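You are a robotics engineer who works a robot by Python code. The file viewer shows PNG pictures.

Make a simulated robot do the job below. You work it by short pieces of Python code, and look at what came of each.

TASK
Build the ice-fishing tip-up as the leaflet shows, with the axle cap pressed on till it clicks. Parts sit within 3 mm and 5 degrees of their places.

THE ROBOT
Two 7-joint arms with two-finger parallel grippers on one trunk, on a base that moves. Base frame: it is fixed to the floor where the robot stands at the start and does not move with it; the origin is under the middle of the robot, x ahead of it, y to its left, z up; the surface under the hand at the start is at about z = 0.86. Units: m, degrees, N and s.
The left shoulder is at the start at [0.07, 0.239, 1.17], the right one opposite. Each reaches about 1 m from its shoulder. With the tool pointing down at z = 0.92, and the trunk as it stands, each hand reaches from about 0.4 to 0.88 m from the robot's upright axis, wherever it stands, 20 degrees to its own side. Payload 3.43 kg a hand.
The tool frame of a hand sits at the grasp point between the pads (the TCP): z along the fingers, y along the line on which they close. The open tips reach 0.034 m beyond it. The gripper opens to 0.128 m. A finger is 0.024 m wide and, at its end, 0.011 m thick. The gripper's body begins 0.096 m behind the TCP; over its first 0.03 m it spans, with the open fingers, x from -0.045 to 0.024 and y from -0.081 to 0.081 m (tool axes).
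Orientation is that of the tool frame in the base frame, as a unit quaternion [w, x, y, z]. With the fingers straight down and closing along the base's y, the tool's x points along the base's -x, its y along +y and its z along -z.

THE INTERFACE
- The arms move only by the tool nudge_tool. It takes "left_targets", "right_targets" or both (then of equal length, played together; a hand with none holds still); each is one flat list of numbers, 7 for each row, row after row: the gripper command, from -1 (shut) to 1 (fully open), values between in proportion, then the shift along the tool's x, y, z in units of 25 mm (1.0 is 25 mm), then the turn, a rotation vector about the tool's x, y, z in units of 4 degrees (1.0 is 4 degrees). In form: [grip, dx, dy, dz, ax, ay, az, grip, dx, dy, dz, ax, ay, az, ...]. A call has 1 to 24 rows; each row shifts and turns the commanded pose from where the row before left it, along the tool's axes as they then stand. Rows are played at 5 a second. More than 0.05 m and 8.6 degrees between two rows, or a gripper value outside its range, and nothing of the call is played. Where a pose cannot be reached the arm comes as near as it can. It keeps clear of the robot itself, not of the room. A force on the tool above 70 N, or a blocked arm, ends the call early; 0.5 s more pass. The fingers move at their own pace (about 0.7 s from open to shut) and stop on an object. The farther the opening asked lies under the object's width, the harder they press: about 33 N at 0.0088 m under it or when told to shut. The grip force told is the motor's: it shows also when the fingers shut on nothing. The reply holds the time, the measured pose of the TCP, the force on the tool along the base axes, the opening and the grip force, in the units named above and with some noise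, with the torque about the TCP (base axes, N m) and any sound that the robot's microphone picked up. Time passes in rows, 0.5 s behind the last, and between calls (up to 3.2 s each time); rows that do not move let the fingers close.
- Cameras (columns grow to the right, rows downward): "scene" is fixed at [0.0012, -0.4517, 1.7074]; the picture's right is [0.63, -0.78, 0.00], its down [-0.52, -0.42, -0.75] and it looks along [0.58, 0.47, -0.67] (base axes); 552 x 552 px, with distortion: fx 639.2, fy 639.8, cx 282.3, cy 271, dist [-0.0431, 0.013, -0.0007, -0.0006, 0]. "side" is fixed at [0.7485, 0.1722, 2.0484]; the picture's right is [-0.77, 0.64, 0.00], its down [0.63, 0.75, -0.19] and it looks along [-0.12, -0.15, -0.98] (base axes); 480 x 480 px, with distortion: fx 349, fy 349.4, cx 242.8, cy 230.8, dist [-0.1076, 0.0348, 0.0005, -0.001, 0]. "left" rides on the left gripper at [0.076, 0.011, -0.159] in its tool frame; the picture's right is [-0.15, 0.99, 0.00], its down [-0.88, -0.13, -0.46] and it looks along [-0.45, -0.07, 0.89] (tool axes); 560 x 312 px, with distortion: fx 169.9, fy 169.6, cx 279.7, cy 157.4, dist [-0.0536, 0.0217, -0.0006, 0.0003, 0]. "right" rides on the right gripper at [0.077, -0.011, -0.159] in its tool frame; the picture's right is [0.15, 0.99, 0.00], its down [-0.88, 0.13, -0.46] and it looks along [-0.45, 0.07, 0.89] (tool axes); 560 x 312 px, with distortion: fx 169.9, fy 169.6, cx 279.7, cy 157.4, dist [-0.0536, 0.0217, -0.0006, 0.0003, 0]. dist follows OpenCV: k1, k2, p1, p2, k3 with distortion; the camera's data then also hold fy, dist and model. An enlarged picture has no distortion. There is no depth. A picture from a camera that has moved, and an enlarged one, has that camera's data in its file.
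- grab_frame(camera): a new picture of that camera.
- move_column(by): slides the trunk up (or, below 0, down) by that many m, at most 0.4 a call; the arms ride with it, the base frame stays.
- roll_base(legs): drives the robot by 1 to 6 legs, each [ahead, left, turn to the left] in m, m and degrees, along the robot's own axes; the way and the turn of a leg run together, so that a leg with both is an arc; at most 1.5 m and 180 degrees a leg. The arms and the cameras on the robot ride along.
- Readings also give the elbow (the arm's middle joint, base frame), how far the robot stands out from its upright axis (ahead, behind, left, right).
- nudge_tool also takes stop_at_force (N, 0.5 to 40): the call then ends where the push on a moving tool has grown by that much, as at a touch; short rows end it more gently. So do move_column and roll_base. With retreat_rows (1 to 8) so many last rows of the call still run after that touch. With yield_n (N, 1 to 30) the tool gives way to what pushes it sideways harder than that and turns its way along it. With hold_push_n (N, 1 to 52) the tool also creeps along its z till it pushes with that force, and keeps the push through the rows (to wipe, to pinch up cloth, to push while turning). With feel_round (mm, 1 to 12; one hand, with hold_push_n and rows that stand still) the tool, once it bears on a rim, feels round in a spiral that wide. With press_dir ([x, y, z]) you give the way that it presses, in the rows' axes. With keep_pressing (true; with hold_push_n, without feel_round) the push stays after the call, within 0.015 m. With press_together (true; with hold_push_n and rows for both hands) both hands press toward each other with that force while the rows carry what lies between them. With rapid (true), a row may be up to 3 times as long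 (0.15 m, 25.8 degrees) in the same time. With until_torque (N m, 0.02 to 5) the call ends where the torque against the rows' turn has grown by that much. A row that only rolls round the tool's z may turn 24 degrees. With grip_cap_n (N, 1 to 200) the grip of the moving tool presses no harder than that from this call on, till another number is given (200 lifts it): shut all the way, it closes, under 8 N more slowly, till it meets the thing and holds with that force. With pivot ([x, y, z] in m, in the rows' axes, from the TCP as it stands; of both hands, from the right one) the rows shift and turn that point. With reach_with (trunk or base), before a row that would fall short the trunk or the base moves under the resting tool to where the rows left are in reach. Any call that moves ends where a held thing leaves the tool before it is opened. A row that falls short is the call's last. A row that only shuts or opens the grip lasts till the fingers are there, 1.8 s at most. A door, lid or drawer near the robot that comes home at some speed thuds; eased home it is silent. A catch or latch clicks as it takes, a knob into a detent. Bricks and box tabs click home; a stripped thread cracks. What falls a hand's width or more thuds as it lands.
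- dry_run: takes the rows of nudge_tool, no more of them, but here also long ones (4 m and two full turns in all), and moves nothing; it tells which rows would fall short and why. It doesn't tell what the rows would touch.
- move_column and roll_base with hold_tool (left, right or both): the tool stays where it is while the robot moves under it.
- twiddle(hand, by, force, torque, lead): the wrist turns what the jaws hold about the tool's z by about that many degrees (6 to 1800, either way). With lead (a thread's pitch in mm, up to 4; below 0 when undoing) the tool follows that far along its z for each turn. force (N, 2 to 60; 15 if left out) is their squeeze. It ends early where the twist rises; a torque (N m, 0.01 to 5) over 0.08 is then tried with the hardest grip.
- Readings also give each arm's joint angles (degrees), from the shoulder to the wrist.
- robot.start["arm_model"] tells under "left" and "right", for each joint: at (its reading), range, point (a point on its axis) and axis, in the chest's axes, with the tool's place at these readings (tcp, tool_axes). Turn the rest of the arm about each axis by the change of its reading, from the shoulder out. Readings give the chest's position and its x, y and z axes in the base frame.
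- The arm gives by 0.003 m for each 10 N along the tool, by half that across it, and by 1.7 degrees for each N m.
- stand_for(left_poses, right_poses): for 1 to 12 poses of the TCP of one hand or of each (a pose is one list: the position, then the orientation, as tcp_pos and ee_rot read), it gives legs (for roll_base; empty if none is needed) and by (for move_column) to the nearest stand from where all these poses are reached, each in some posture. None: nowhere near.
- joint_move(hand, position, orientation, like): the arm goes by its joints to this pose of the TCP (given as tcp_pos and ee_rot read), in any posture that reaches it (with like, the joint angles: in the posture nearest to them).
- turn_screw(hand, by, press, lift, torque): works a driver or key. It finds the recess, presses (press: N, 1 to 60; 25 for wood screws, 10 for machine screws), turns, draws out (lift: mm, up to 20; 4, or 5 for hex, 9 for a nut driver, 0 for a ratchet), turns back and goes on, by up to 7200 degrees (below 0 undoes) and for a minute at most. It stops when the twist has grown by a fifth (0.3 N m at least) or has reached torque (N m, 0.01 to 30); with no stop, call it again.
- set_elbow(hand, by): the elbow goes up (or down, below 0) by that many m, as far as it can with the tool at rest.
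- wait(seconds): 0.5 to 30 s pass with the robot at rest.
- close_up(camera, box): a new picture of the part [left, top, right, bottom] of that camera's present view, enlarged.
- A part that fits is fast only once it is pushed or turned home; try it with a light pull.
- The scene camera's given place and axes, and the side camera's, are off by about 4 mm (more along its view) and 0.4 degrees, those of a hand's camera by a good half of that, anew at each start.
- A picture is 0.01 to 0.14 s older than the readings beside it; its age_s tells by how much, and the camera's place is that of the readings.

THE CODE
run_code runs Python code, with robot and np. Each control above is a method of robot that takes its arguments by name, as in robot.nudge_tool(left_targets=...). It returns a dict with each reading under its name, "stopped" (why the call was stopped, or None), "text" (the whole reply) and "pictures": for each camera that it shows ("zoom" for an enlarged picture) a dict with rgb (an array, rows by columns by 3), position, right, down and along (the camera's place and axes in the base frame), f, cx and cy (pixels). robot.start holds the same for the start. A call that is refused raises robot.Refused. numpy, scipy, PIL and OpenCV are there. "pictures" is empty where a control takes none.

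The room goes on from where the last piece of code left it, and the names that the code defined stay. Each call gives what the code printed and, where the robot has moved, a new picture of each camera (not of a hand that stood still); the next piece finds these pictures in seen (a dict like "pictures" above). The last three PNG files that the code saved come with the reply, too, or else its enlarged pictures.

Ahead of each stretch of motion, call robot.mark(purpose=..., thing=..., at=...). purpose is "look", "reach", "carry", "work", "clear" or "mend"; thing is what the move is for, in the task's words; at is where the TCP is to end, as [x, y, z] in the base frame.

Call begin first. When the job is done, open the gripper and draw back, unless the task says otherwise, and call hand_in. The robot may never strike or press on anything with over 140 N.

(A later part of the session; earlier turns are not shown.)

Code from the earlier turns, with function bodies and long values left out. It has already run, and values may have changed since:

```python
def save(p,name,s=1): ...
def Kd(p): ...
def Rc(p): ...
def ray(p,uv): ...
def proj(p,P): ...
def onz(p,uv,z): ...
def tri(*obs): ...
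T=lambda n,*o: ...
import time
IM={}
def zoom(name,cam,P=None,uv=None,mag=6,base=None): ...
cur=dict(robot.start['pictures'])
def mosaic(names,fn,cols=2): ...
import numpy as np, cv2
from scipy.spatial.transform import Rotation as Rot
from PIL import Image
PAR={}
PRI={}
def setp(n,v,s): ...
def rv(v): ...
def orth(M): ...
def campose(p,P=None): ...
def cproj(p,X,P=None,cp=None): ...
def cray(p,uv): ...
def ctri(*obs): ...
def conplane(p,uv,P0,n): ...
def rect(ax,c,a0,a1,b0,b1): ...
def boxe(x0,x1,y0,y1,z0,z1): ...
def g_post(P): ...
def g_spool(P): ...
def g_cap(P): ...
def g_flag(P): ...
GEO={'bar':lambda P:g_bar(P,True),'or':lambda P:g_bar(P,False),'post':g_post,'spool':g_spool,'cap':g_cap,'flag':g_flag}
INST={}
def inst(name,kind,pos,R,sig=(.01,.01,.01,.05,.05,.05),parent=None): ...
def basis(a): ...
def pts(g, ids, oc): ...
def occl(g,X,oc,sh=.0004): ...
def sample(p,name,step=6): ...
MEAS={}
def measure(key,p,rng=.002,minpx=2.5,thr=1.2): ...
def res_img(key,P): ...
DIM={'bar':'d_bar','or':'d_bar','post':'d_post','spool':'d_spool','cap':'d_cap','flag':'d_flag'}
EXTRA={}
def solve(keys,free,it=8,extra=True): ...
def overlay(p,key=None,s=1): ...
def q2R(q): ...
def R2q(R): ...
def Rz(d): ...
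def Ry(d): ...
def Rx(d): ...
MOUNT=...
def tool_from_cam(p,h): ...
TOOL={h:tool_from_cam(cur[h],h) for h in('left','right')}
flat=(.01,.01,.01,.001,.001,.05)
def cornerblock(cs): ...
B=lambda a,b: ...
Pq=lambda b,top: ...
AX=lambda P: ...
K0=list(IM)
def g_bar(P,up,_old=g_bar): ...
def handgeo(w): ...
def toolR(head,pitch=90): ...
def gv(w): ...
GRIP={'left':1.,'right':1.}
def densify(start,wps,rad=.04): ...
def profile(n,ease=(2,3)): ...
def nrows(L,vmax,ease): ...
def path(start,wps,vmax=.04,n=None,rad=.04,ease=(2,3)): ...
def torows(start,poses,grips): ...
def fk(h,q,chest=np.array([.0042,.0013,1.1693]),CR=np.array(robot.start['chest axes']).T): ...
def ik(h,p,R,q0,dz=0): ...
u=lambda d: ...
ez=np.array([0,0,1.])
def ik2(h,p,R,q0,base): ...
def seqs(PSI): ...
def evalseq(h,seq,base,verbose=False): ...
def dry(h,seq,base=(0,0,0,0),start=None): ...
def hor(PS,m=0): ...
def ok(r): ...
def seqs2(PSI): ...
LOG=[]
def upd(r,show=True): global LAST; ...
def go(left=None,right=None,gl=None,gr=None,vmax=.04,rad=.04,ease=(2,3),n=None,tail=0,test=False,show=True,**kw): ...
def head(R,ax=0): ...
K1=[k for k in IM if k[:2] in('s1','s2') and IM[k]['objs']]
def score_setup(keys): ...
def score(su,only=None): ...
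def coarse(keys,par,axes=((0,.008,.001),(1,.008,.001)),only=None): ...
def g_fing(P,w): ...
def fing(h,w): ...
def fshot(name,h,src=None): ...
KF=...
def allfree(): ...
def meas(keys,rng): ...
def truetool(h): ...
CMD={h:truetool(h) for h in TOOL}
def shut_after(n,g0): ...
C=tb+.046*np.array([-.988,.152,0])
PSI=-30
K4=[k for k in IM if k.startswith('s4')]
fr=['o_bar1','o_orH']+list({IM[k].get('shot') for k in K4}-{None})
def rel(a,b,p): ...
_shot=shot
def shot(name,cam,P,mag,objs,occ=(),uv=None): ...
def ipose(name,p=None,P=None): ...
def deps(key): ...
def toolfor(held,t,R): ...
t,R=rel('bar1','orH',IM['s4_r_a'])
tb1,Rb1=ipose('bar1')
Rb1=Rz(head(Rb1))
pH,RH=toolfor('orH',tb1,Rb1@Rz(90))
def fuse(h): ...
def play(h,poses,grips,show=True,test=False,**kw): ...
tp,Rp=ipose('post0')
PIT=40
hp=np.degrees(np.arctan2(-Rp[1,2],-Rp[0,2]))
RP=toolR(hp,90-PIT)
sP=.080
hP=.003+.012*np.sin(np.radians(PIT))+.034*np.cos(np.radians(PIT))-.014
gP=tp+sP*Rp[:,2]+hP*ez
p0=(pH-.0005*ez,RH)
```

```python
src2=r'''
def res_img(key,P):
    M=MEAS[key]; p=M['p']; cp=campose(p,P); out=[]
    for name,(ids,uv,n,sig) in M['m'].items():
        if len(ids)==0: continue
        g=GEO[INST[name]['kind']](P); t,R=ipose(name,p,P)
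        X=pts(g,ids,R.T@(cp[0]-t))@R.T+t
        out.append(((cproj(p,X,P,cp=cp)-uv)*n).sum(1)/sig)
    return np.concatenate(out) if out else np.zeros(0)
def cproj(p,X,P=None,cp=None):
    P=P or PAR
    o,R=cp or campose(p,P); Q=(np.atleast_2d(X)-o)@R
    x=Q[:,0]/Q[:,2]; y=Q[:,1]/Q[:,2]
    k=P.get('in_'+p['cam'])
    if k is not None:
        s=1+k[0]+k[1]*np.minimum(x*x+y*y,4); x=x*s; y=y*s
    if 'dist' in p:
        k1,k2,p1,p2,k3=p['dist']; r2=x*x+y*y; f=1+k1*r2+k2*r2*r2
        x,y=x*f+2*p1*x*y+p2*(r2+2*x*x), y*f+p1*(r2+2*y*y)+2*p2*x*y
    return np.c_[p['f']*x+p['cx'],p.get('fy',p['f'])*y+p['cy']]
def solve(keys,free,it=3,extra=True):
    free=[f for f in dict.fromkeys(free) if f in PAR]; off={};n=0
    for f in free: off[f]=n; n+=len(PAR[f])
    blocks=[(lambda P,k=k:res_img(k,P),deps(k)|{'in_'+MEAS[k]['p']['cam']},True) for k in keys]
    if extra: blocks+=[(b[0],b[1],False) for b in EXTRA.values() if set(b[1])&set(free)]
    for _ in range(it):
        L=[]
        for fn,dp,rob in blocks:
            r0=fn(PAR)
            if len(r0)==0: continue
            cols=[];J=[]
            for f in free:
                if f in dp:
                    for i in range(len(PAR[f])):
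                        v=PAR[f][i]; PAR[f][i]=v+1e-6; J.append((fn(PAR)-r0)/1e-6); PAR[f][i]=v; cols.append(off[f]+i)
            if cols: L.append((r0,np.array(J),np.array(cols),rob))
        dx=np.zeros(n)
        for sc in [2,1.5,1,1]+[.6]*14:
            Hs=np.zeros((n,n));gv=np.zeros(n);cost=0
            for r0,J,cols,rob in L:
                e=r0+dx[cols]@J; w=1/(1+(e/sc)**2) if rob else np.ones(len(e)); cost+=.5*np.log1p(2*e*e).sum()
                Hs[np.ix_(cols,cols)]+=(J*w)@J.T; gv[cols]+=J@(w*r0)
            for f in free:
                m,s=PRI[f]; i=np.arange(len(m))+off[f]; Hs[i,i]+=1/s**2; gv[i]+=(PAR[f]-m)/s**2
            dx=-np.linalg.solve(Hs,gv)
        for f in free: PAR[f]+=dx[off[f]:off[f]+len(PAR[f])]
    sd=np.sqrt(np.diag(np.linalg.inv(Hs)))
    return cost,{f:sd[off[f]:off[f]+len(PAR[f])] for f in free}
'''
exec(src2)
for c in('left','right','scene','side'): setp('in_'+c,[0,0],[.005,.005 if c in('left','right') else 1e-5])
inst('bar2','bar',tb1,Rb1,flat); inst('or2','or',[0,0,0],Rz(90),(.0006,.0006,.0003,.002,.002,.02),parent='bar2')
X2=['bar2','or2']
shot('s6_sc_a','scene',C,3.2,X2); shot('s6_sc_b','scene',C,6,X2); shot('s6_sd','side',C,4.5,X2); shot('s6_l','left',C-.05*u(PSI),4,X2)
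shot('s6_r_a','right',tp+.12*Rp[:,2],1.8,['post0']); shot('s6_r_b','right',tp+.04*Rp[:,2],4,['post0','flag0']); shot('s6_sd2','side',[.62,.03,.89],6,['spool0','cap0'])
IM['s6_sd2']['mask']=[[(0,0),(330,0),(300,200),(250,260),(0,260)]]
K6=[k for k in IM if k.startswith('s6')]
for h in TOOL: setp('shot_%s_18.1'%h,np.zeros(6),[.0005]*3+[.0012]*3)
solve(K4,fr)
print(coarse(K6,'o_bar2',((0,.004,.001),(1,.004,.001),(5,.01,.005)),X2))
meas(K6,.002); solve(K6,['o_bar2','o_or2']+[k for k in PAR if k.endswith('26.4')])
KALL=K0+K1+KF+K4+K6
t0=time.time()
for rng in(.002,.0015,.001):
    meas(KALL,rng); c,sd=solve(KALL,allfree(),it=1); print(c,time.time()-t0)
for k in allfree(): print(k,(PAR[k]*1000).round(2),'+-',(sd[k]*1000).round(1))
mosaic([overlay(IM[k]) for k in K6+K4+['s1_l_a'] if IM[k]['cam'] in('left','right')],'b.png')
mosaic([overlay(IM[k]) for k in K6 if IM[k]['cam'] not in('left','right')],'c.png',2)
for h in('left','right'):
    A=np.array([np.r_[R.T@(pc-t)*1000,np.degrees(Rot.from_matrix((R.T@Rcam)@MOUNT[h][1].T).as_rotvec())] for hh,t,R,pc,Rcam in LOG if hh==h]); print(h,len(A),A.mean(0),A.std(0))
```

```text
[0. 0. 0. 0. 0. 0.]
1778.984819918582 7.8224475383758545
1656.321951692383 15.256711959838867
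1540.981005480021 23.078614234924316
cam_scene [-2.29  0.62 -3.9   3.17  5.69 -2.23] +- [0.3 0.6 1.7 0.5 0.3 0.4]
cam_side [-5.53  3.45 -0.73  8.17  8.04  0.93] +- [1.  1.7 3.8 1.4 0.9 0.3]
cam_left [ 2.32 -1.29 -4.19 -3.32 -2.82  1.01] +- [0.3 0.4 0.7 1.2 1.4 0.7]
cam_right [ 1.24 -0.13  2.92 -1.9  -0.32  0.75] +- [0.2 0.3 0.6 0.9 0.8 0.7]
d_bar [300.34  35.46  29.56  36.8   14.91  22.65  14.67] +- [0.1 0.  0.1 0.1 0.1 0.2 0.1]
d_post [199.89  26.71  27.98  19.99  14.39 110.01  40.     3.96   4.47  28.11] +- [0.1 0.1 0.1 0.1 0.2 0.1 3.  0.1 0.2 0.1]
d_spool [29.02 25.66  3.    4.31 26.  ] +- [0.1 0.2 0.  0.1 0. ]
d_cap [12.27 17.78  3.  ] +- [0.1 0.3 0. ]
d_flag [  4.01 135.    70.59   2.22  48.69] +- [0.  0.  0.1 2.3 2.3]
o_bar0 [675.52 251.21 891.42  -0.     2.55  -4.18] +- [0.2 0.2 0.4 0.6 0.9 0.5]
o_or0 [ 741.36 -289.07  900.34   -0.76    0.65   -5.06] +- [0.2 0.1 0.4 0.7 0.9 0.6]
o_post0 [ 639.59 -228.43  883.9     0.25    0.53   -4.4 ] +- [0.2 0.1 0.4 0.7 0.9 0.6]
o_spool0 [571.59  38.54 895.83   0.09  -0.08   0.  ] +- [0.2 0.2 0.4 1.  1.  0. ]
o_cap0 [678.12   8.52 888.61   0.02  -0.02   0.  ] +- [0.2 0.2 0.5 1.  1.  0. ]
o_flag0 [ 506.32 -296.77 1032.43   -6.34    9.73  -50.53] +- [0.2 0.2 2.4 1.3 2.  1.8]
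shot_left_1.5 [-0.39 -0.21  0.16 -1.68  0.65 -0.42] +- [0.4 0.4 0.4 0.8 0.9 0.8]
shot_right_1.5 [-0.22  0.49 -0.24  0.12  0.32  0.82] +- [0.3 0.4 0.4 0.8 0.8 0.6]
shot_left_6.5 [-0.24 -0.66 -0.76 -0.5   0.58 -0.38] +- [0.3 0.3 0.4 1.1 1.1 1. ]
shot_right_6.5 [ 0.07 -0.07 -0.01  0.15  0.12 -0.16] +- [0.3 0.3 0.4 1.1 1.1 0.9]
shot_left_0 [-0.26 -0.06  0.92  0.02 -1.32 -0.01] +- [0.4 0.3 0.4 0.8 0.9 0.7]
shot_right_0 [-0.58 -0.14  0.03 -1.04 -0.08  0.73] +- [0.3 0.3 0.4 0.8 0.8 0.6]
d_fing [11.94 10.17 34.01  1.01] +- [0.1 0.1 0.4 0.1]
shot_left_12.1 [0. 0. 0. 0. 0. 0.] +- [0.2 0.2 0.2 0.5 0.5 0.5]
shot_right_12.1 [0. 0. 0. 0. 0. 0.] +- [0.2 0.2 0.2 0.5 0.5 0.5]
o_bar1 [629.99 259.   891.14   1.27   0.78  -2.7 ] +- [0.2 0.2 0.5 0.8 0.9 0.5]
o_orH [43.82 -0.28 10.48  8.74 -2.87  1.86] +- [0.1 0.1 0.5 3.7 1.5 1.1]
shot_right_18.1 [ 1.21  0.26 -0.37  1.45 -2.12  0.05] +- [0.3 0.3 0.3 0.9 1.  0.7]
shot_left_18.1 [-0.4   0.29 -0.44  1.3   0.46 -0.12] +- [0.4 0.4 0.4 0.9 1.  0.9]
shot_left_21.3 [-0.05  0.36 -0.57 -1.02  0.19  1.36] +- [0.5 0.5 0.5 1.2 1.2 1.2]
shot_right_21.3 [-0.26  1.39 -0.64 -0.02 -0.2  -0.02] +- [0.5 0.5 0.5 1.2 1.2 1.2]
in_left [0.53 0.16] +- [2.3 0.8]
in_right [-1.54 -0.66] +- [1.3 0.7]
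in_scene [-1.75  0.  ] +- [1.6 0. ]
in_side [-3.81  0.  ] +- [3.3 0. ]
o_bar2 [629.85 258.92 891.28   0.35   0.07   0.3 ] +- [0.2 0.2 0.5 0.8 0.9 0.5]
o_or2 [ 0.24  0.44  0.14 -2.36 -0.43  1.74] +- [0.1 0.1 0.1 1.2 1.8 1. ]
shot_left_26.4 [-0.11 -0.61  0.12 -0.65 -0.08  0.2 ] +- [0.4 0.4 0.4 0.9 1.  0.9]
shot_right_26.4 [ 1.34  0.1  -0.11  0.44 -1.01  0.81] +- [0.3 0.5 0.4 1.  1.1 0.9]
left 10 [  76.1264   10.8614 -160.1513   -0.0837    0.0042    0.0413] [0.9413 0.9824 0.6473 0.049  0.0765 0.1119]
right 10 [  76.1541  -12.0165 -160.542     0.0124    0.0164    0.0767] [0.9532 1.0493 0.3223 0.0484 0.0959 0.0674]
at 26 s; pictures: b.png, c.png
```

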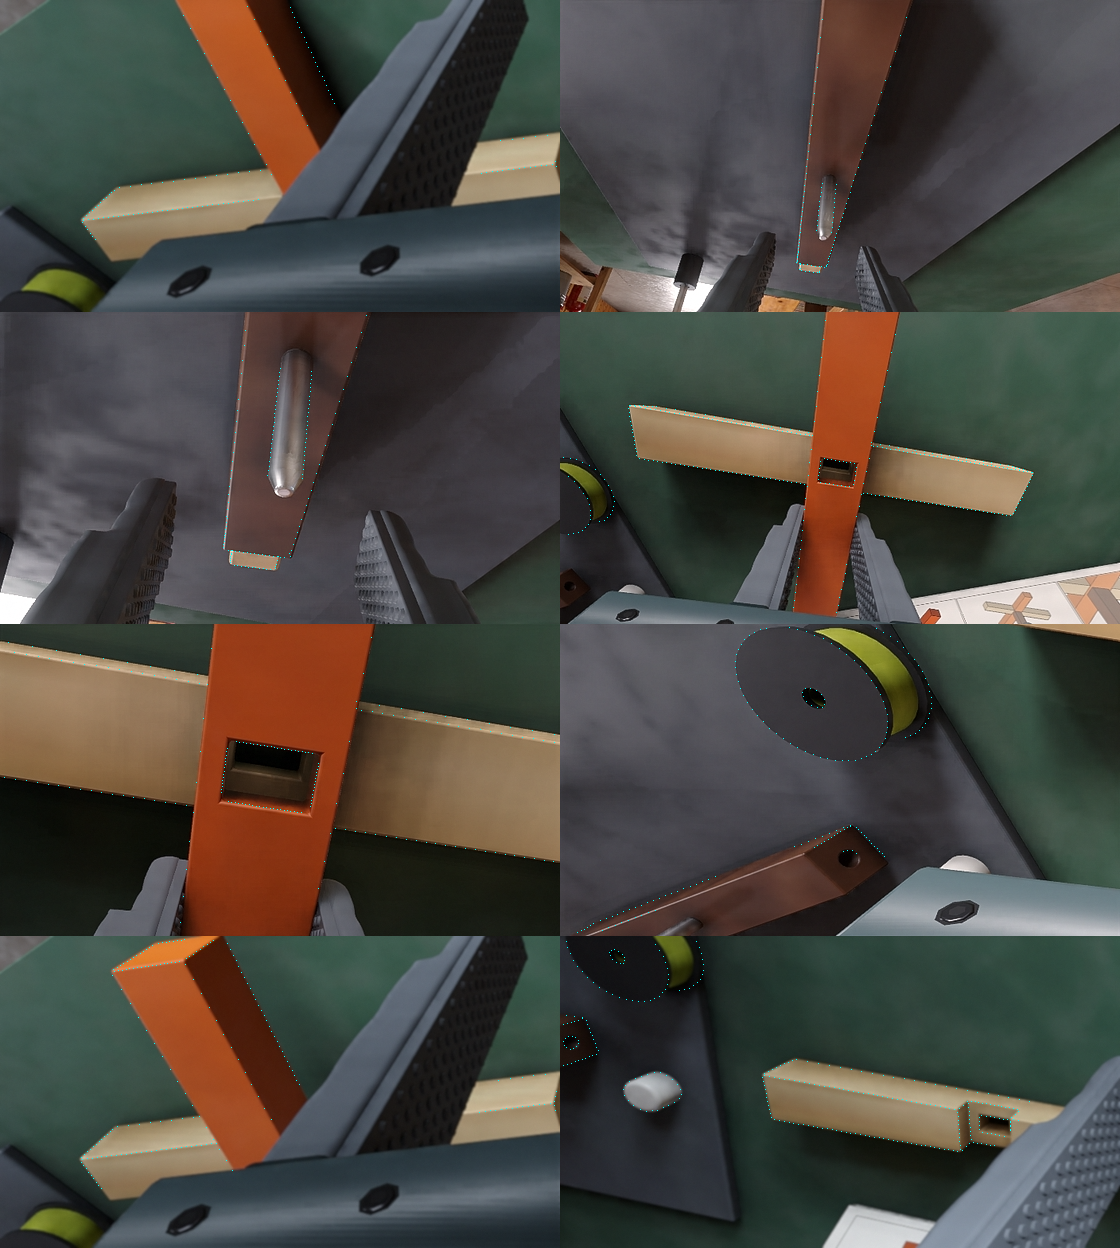

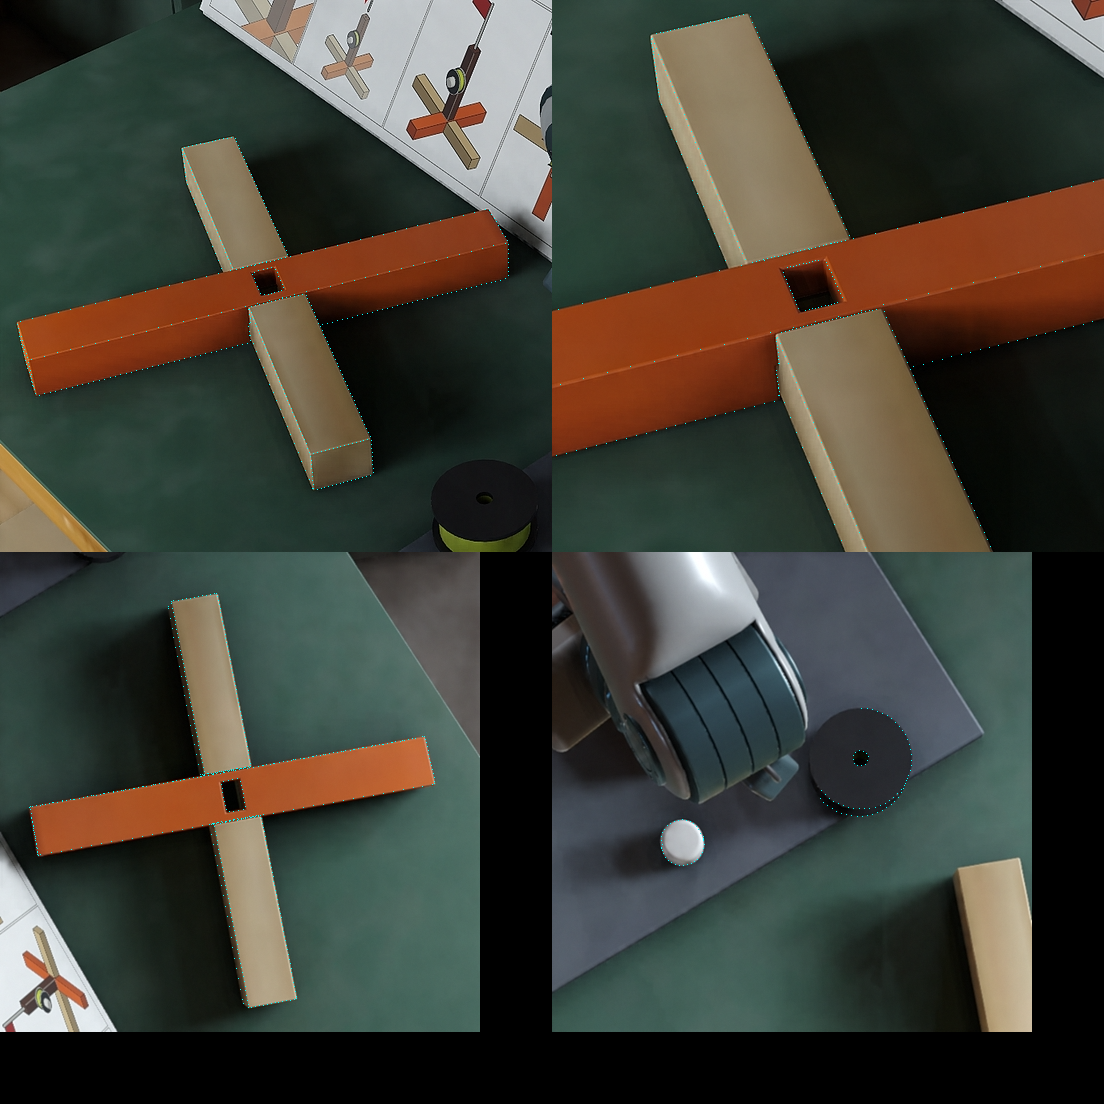

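```python
tp,Rp=ipose('post0'); hp=np.degrees(np.arctan2(-Rp[1,2],-Rp[0,2])); RP=toolR(hp,90-PIT)
gP=tp+sP*Rp[:,2]+(hP+.0005)*ez
CMD['right']=truetool('right')
inst('postH','post',RP.T@(tp-gP),RP.T@Rp,(.002,.001,.002,.01,.02,.01),parent='right')
C2,R2=ipose('or2'); Rpost=Rz(head(R2)); print(C2,head(R2))
pI,RI=toolfor('postH',C2,Rpost)
full=[(gP,RP)]+path((gP,RP),[(gP+.09*ez,RP),(pI+.09*ez,RI),(pI-.005*ez,RI)],n=20)
play('right',full,-1,test=True) if False else print(robot.dry_run(right_targets=torows(CMD['right'],full,-1))['text'])
robot.mark(purpose='reach',thing='post',at=list(gP))
r=go(right=[(gP,RP)],vmax=.015,ease=(1,2),tail=3,gr=shut_after(2,gv(.05)))
```

```text
[0.6296 0.2594 0.8914] 149.94894937388875
every row is in reach
right tcp [ 0.6408 -0.1474  0.9066] err mm [-0.13  1.06 -0.6 ] deg [-0.05  0.17  0.07] F [0.2, -0.4, 0.2] T [-0.02, -0.03, -0.01] w 0.0272 32.7 q [105.2, 28.1, -126.8, 98.1, -86.1, 98.9, -9.2]
t 28.8 rows 8 stopped None | right joints allow a turn about the tool's z of: [180.0, -160.0]
at 29 s; pictures: scene, right, side
```

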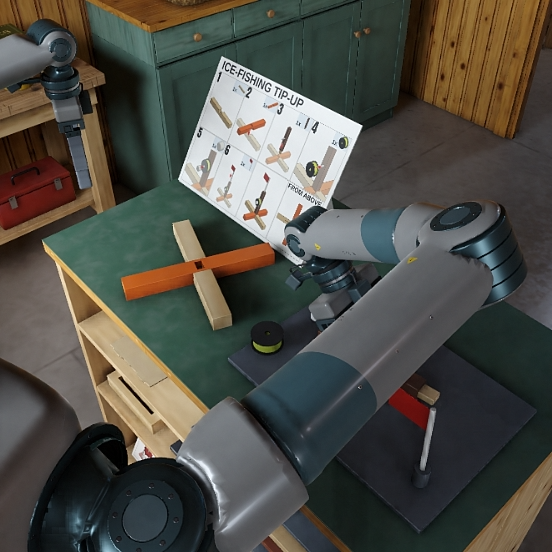

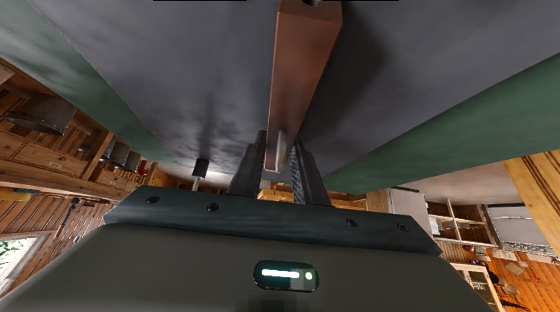

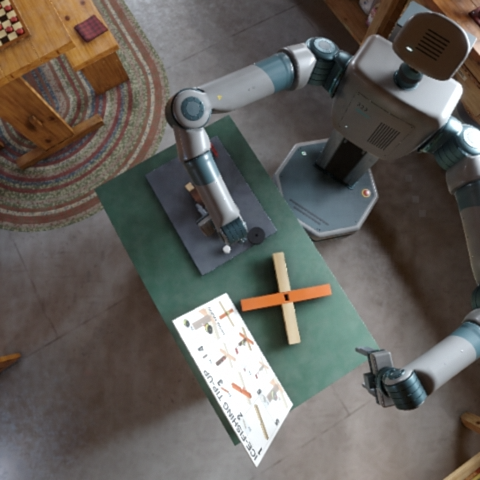

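```python
shot('s7_r','right',tp+.1*Rp[:,2],1.5,['postH'])
robot.mark(purpose='carry',thing='post',at=list(pI+.036*ez))
r=go(right=[(gP+.09*ez,RP),(pI+.08*ez,RI),(pI+.036*ez,RI)],vmax=.036)
```

```text
Traceback (most recent call last):
  File "code32", line 4, in <module>
    r=go(right=[(gP+.09*ez,RP),(pI+.08*ez,RI),(pI+.036*ez,RI)],vmax=.036)
  File "code18", line 21, in go
    d=robot.dry_run(**args)
Refused: targets must be a list of 7 to 168 entries
at 29 s; pictures: 319_zoom.png
```

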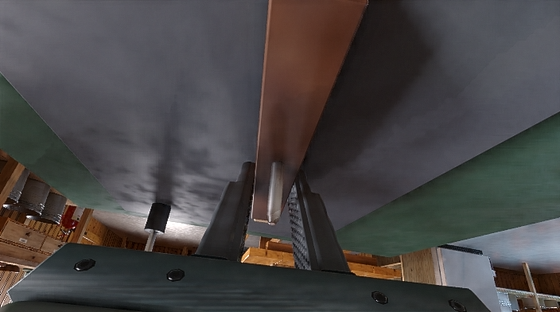

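```python
r=go(right=[(gP+.09*ez,RP),(pI+.08*ez,RI),(pI+.036*ez,RI)],n=24)
```

```text
right tcp [0.6072 0.2709 1.0076] err mm [-2.25 -0.07  0.13] deg [0.1  0.18 0.09] F [0.6, 0.1, -0.8] T [0.03, 0.04, 0.0] w 0.0272 33.1 q [111.5, -18.6, -120.3, 74.9, -95.8, 95.6, 133.4]
t 34.8 rows 24 stopped None | right joints allow a turn about the tool's z of: [40.0, -300.0]
at 35 s; pictures: scene, right, side
```

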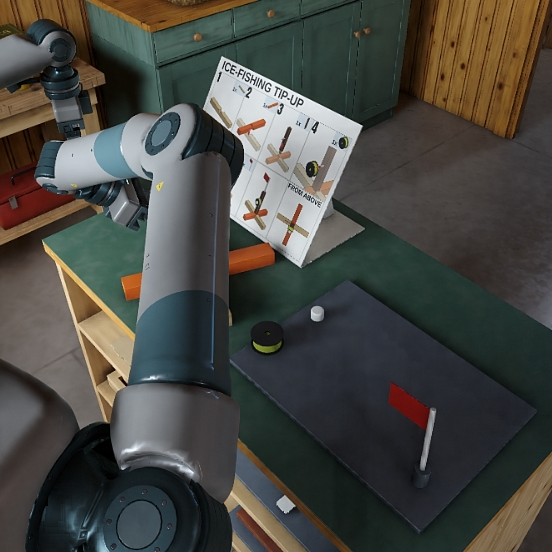

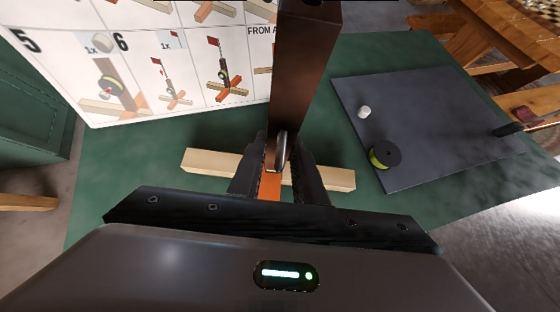

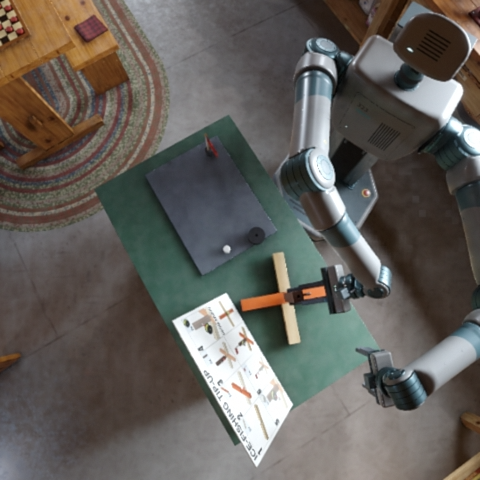

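```python
O=['bar2','or2','postH']
shot('s8_r_a','right',C2+.03*ez,2.6,O); shot('s8_r_b','right',C2+.01*ez,6,O); shot('s8_r_c','right',C2+.2*ez,2,O); shot('s8_sd','side',C2+.05*ez,4.5,O); shot('s8_l','left',C2+.05*ez,3,O); shot('s8_r_d','right',[.62,.03,.89],4,['spool0','cap0'])
K8=[k for k in IM if k.startswith('s8')]+['s7_r']
IM['s8_sd']['mask']=[[(330,60),(480,60),(480,330),(330,330)]]
mosaic([overlay(IM[k]) for k in K8],'a.png')
fr=['o_postH','shot_right_34.8','shot_left_34.8','shot_right_28.8']
print(coarse(K8[:2],'shot_right_34.8',((0,.003,.0005),(1,.003,.0005)),['bar2','or2']))
for rng in(.002,.0015,.001):
    meas(K8,rng); c,sd=solve(K8,fr,it=2)
for k in fr: print(k,(PAR[k]*1000).round(2),'+-',(sd[k]*1000).round(1))
t,R=rel('or2','postH',IM['s8_r_a']); print(t*1000,(t-R[:,2]*.028)*1000,Rot.from_matrix(R).as_euler('zyx',degrees=True))
mosaic([overlay(IM[k]) for k in K8],'b.png')
Image.fromarray(overlay(IM['s8_r_b'],s=2)).save('c.png')
```

```text
[ 0.0015 -0.0005  0.      0.      0.      0.    ]
o_postH [-46.57  -0.06  68.65  -3.88  -1.16   3.24] +- [0.1 0.1 0.2 2.4 1.4 2. ]
shot_right_34.8 [ 1.54 -0.43 -0.15 -1.27 -1.03  0.23] +- [0.2 0.2 0.2 0.7 0.8 0.5]
shot_left_34.8 [ 0.27  0.73 -0.64  2.17 -0.35  1.08] +- [0.4 0.4 0.4 0.8 1.  0.9]
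shot_right_28.8 [ 0.    0.   -0.    0.01  0.02 -0.03] +- [0.5 0.5 0.5 1.2 1.2 1.2]
[ 0.8308  0.7994 36.2501] [0.979  0.8385 8.2505] [-0.1832 -0.3033  0.0799]
at 35 s; pictures: a.png, b.png, c.png
```

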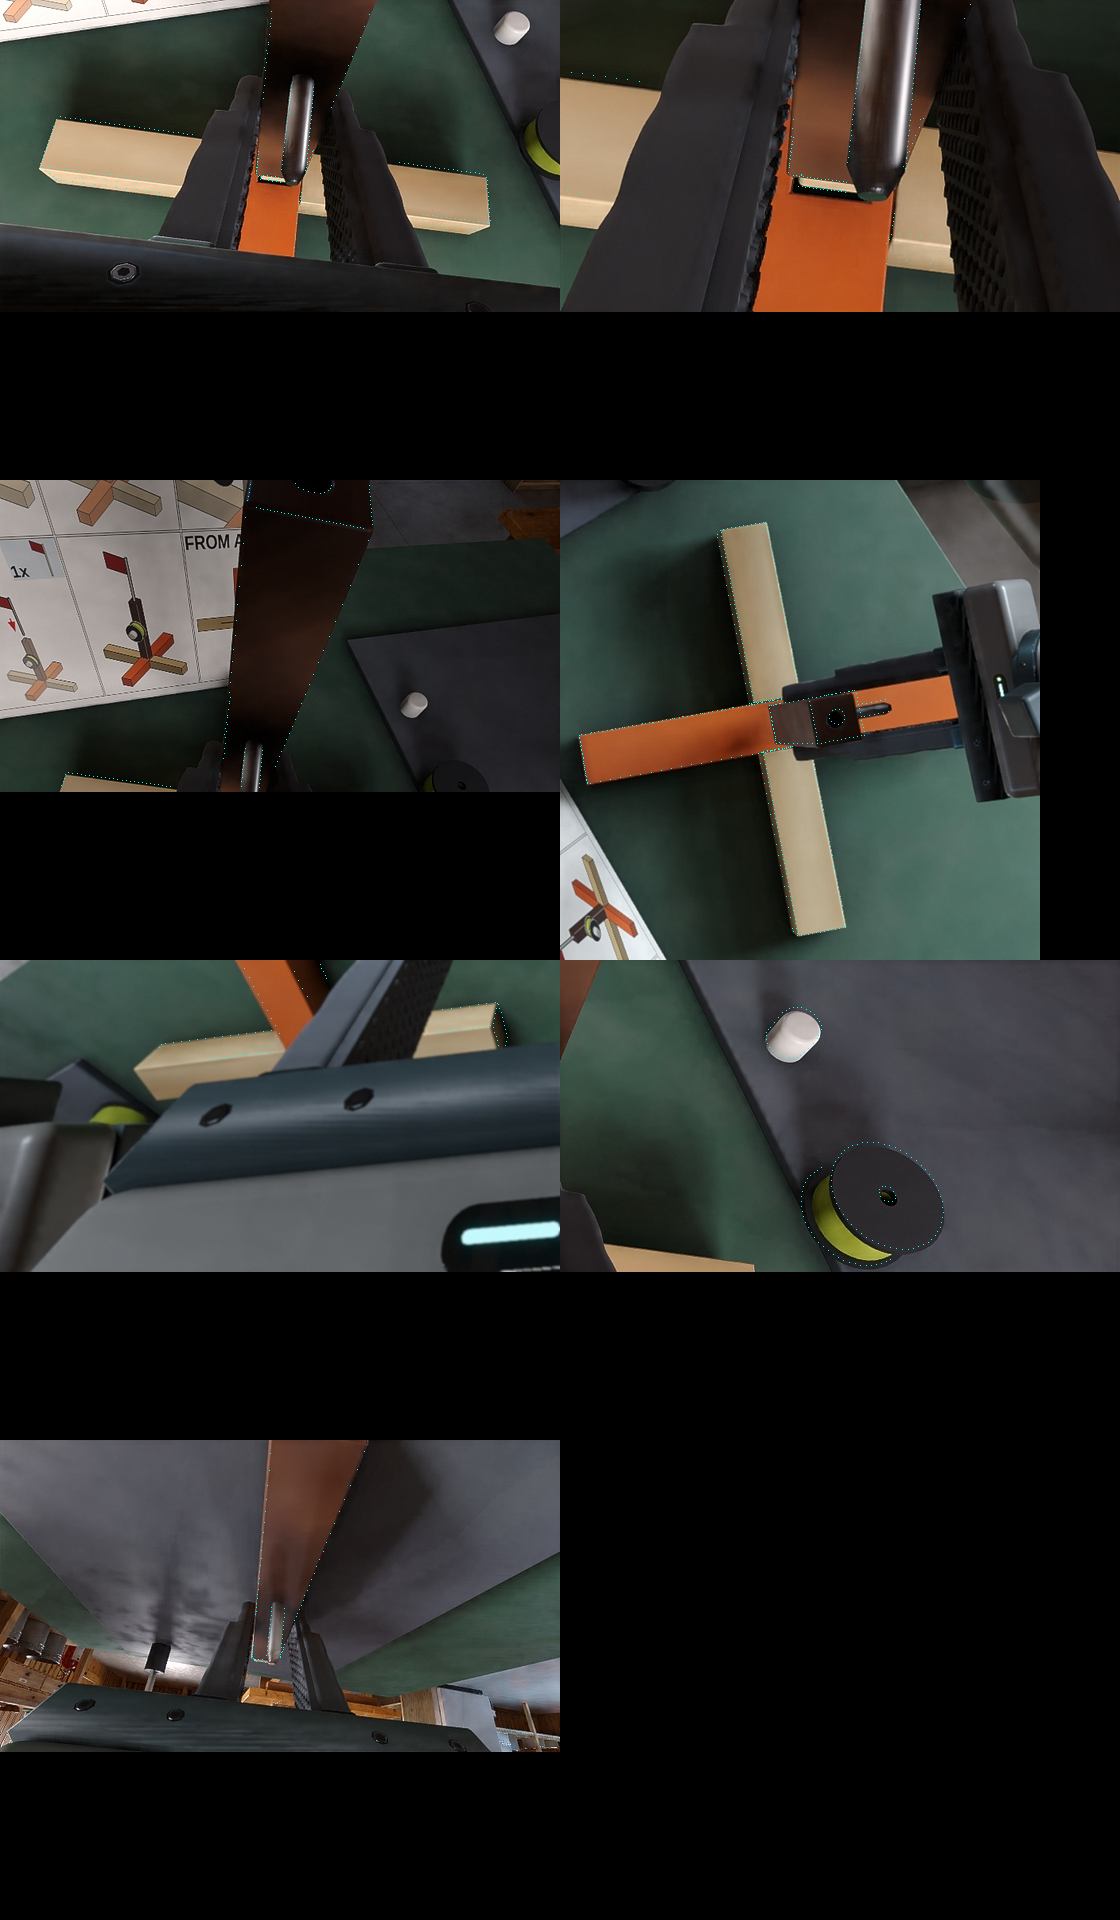

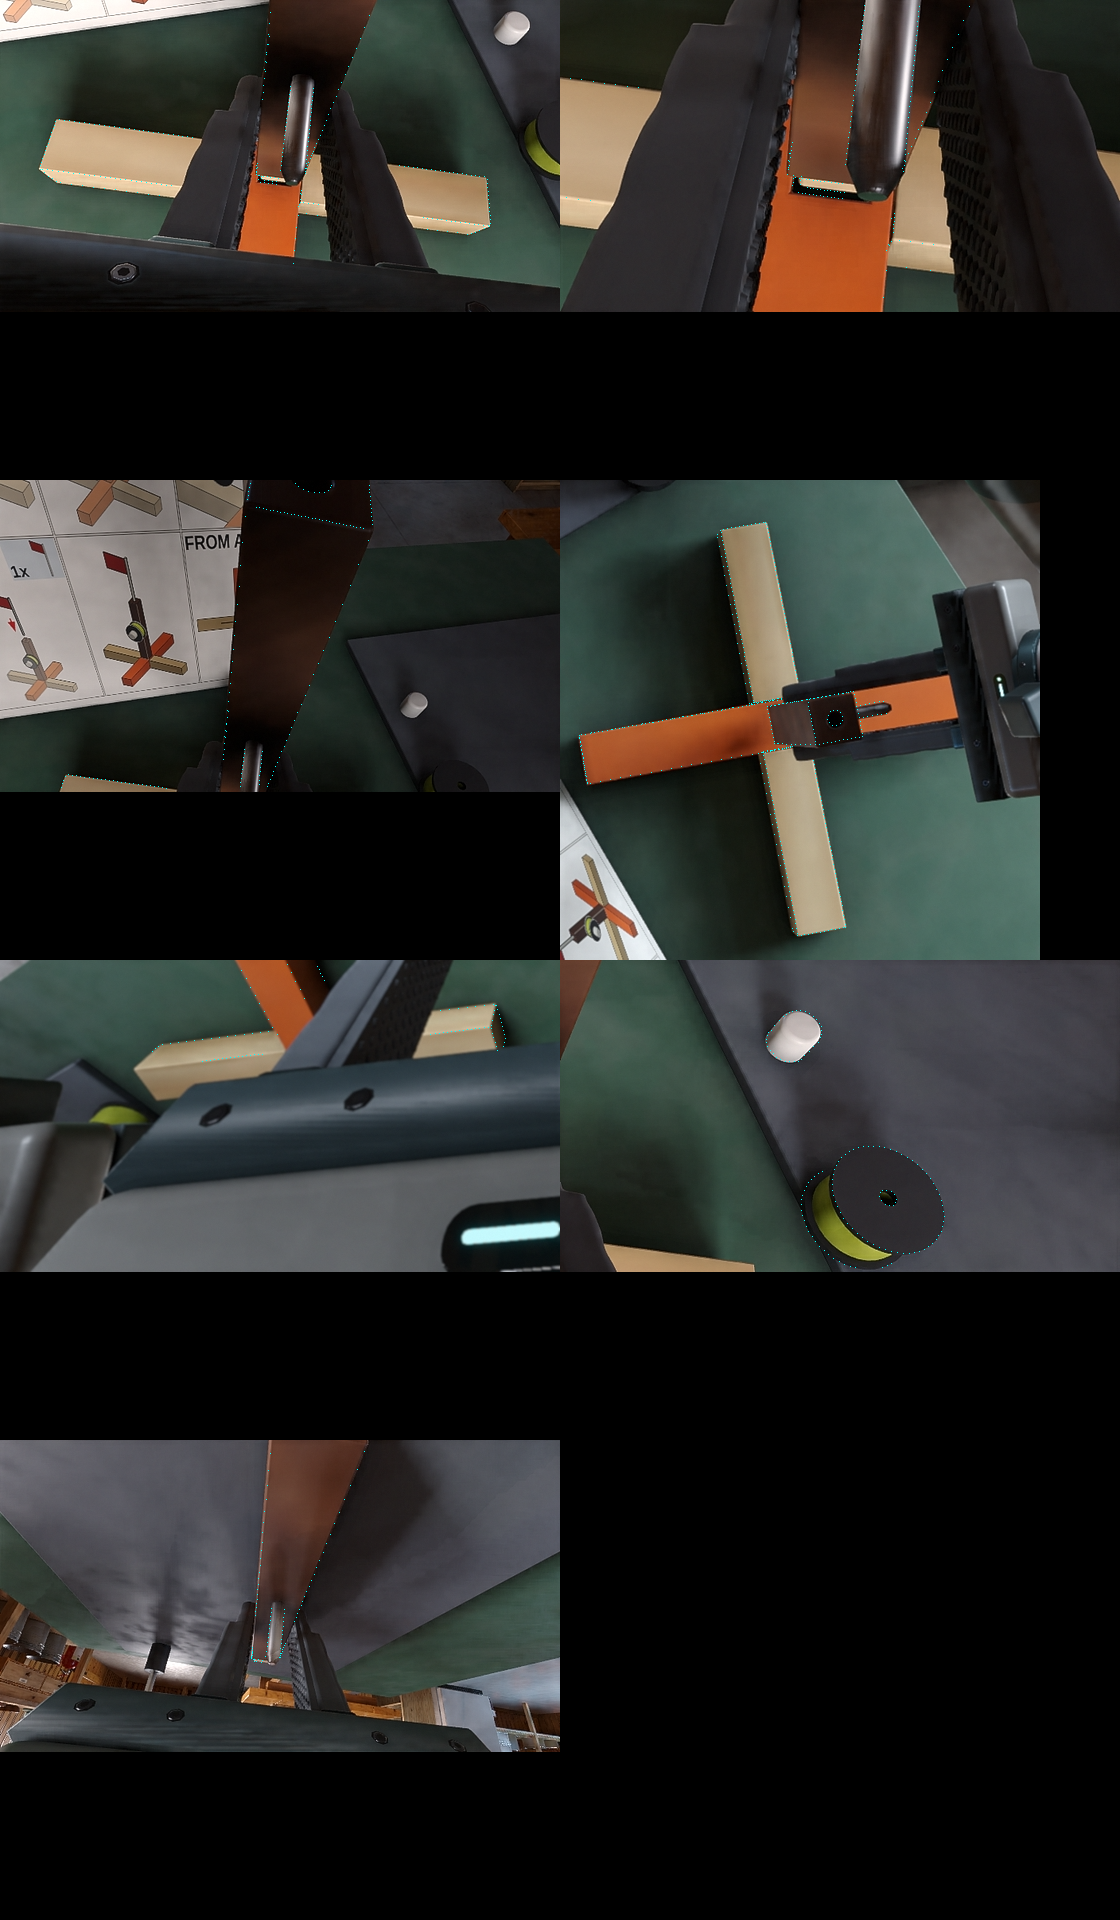

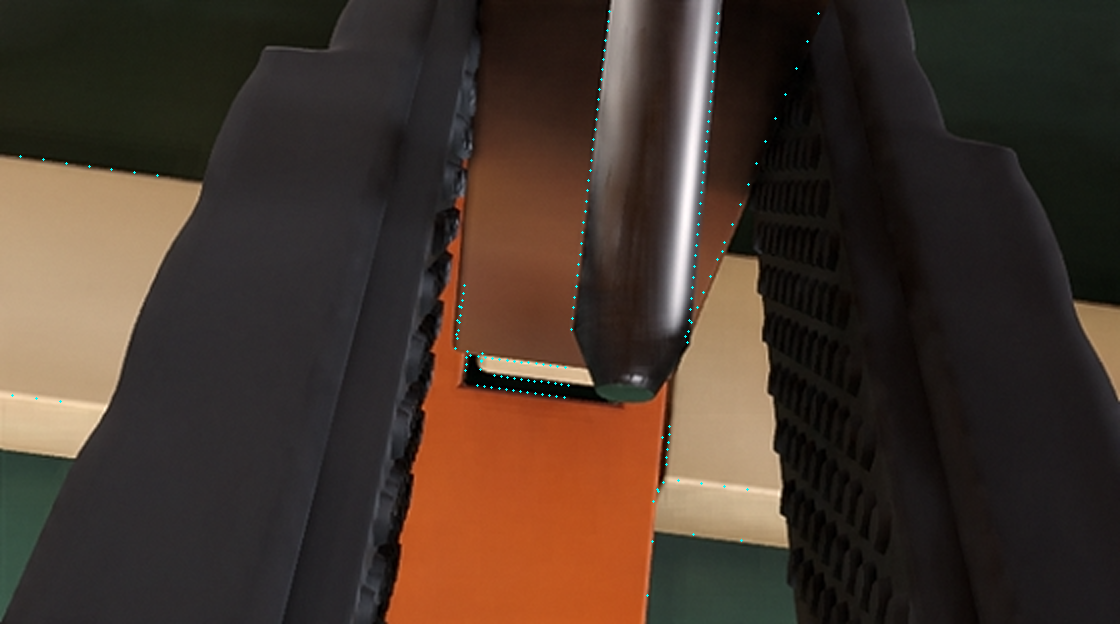

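```python
Cm=(ipose('or2')[0]+ipose('bar2')[0])/2
pI,RI=toolfor('postH',Cm,Rz(head(ipose('or2')[1]))); CMD['right']=truetool('right'); print(CMD['right'][0],pI)
robot.mark(purpose='carry',thing='post',at=list(pI))
r=go(right=[(pI+.032*ez,RI),(pI-.003*ez,RI)],vmax=.004,rad=.001,ease=(0,1),stop_at_force=12)
```

```text
[0.6089 0.2703 1.0075] [0.61   0.2704 0.9711]
right tcp [0.6079 0.2725 0.9713] err mm [-2.08  2.12  3.2 ] deg [ 0.06 -0.29  0.06] F [-0.4, 1.8, 7.8] T [-0.04, -0.01, -0.06] w 0.0272 33.1 q [106.2, -18.5, -119.7, 74.3, -101.1, 96.9, 135.1]
t 37.7 rows 11 stopped None | right joints allow a turn about the tool's z of: [40.0, -300.0]
at 38 s; pictures: scene, right, side
```

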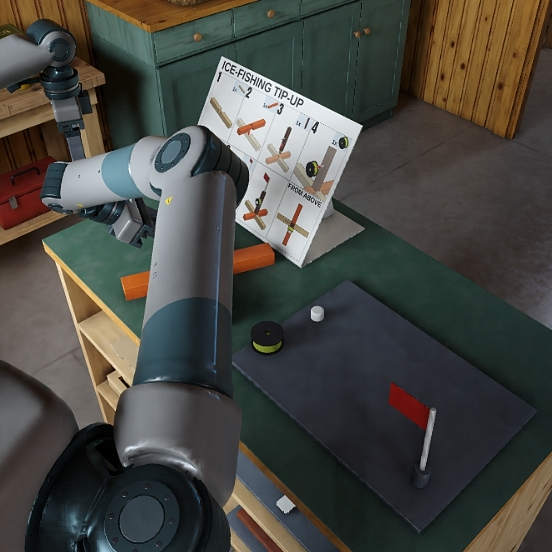

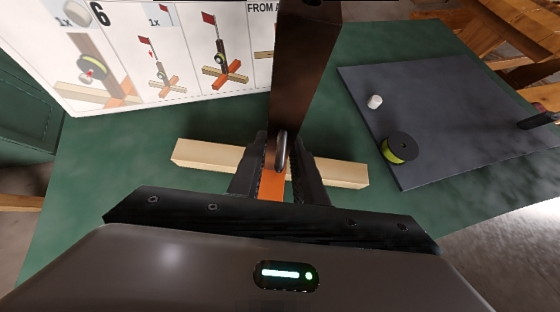

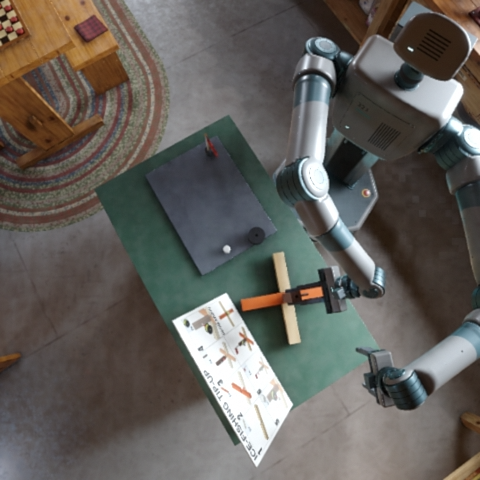

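```python
robot.mark(purpose='work',thing='post',at=list(pI))
r=go(right=[(CMD['right'][0]-.006*ez,CMD['right'][1])],n=4,ease=(0,0),stop_at_force=18)
inst('bar3','bar',*ipose('bar2'),flat); inst('or3','or',[0,0,0],Rz(90),(.0006,.0006,.0003,.002,.002,.02),parent='bar3')
O=['bar3','or3','postH']
shot('s9_r_a','right',C2+.03*ez,2.4,O); shot('s9_r_b','right',C2+.01*ez,6,O); shot('s9_sd','side',C2+.05*ez,4.5,O); shot('s9_r_d','right',[.62,.03,.89],4,['spool0','cap0'])
IM['s9_sd']['mask']=[[(330,60),(480,60),(480,330),(330,330)]]
K9=[k for k in IM if k.startswith('s9')]; sk='shot_right_%.1f'%LAST['t']; PAR[sk][:]=PAR['shot_right_34.8']
print(coarse(K9,'o_bar3',((0,.003,.0005),(1,.003,.0005)),['bar3','or3']))
for rng in(.002,.0015,.001):
    meas(K9,rng); c,sd=solve(K9,['o_bar3','o_or3',sk],it=2)
for k in ['o_bar3','o_or3',sk]: print(k,(PAR[k]*1000).round(2))
t,R=rel('or3','postH',IM['s9_r_a']); print(t*1000,Rot.from_matrix(R).as_euler('zyx',degrees=True))
mosaic([overlay(IM[k]) for k in K9],'b.png')
```

```text
right tcp [0.6082 0.2697 0.9701] err mm [-1.75 -0.63  7.93] deg [-0.2  -0.6   0.12] F [-2.1, 0.5, 16.8] T [-0.12, -0.01, -0.03] w 0.0272 32.8 q [106.0, -18.7, -119.9, 74.1, -101.3, 96.9, 135.0]
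t 38.6 rows 4 stopped None | right joints allow a turn about the tool's z of: [40.0, -300.0]
[-0.0005 -0.0005  0.      0.      0.      0.    ]
o_bar3 [629.33 259.37 890.92  -0.16   0.03  -0.32]
o_or3 [-0.27 -0.41  0.02 -0.08  0.59  0.69]
shot_right_38.6 [ 0.76  1.27  0.29  1.02 -0.28  0.28]
[ 0.3233 -0.8204 -0.1504] [ 0.2105  0.6097 -0.2202]
at 39 s; pictures: scene, side, b.png
```

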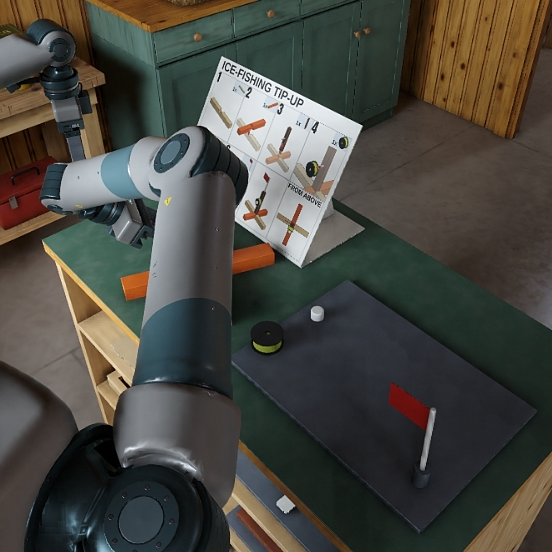

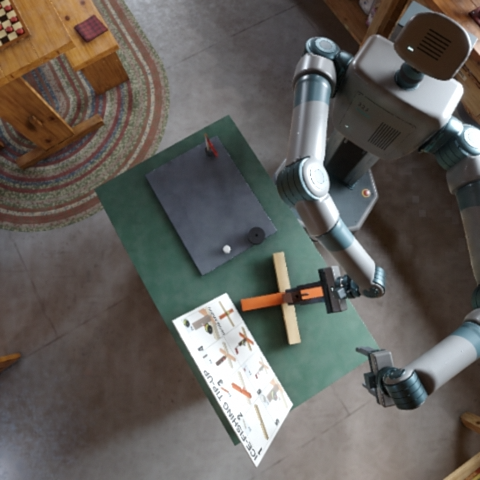

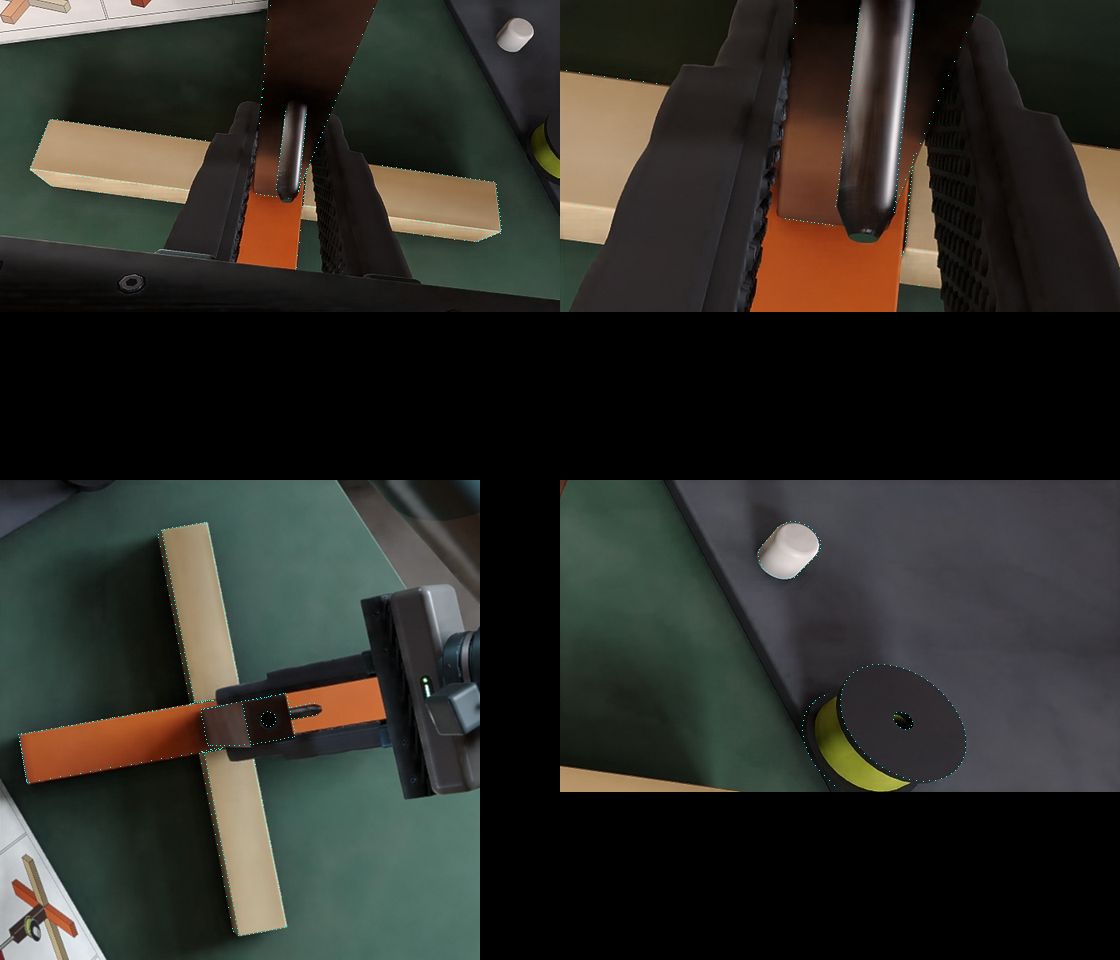

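```python
tt,Rt=truetool('right'); print(tt,CMD['right'][0])
robot.mark(purpose='clear',thing='post',at=[.66,-.24,1.10])
p0=(CMD['right'][0]+.008*ez,CMD['right'][1])
up=np.array([.61,.268,1.16]); Rup=toolR(150,115)
ps=[p0,p0,p0]+path(p0,[(p0[0]+.07*ez,p0[1]),(up,Rup)],vmax=.035,ease=(2,0))
# check in my model: palm against the post's top, on the way
for p_,R_ in ps[2::2]:
    top=R_.T@(C2+.2*ez+.014*u(150)-p_); print(top.round(3),end=' ')
ts,_=ipose('spool0'); RS=toolR(-40); gS=np.array([ts[0],ts[1],.9047])
parkR=(np.array([.66,-.24,1.10]),toolR(240))
print(robot.dry_run(right_targets=torows(CMD['right'],ps+path((up,Rup),[parkR],n=6),0.))['text'])
r=play('right',ps,[-1]+[gv(.06)]*(len(ps)-1))
```

```text
[0.609  0.2712 0.9703] [0.61   0.2704 0.9621]
[ 0.098 -0.    -0.071] [ 0.073 -0.    -0.05 ] [ 0.02  -0.001 -0.009] [-0.014 -0.002  0.037] every row is in reach
right tcp [0.6078 0.2703 1.16  ] err mm [-2.16  2.32  0.04] deg [ 0.15 -0.18  0.03] F [-0.2, -0.2, -0.6] T [0.02, 0.02, -0.03] w 0.0601 0.0 q [117.4, -8.1, -99.4, 64.8, -83.0, 100.9, 114.3]
t 41.4 rows 10 stopped None | right joints allow a turn about the tool's z of: [60.0, -280.0]
at 41 s; pictures: scene, right, side
```

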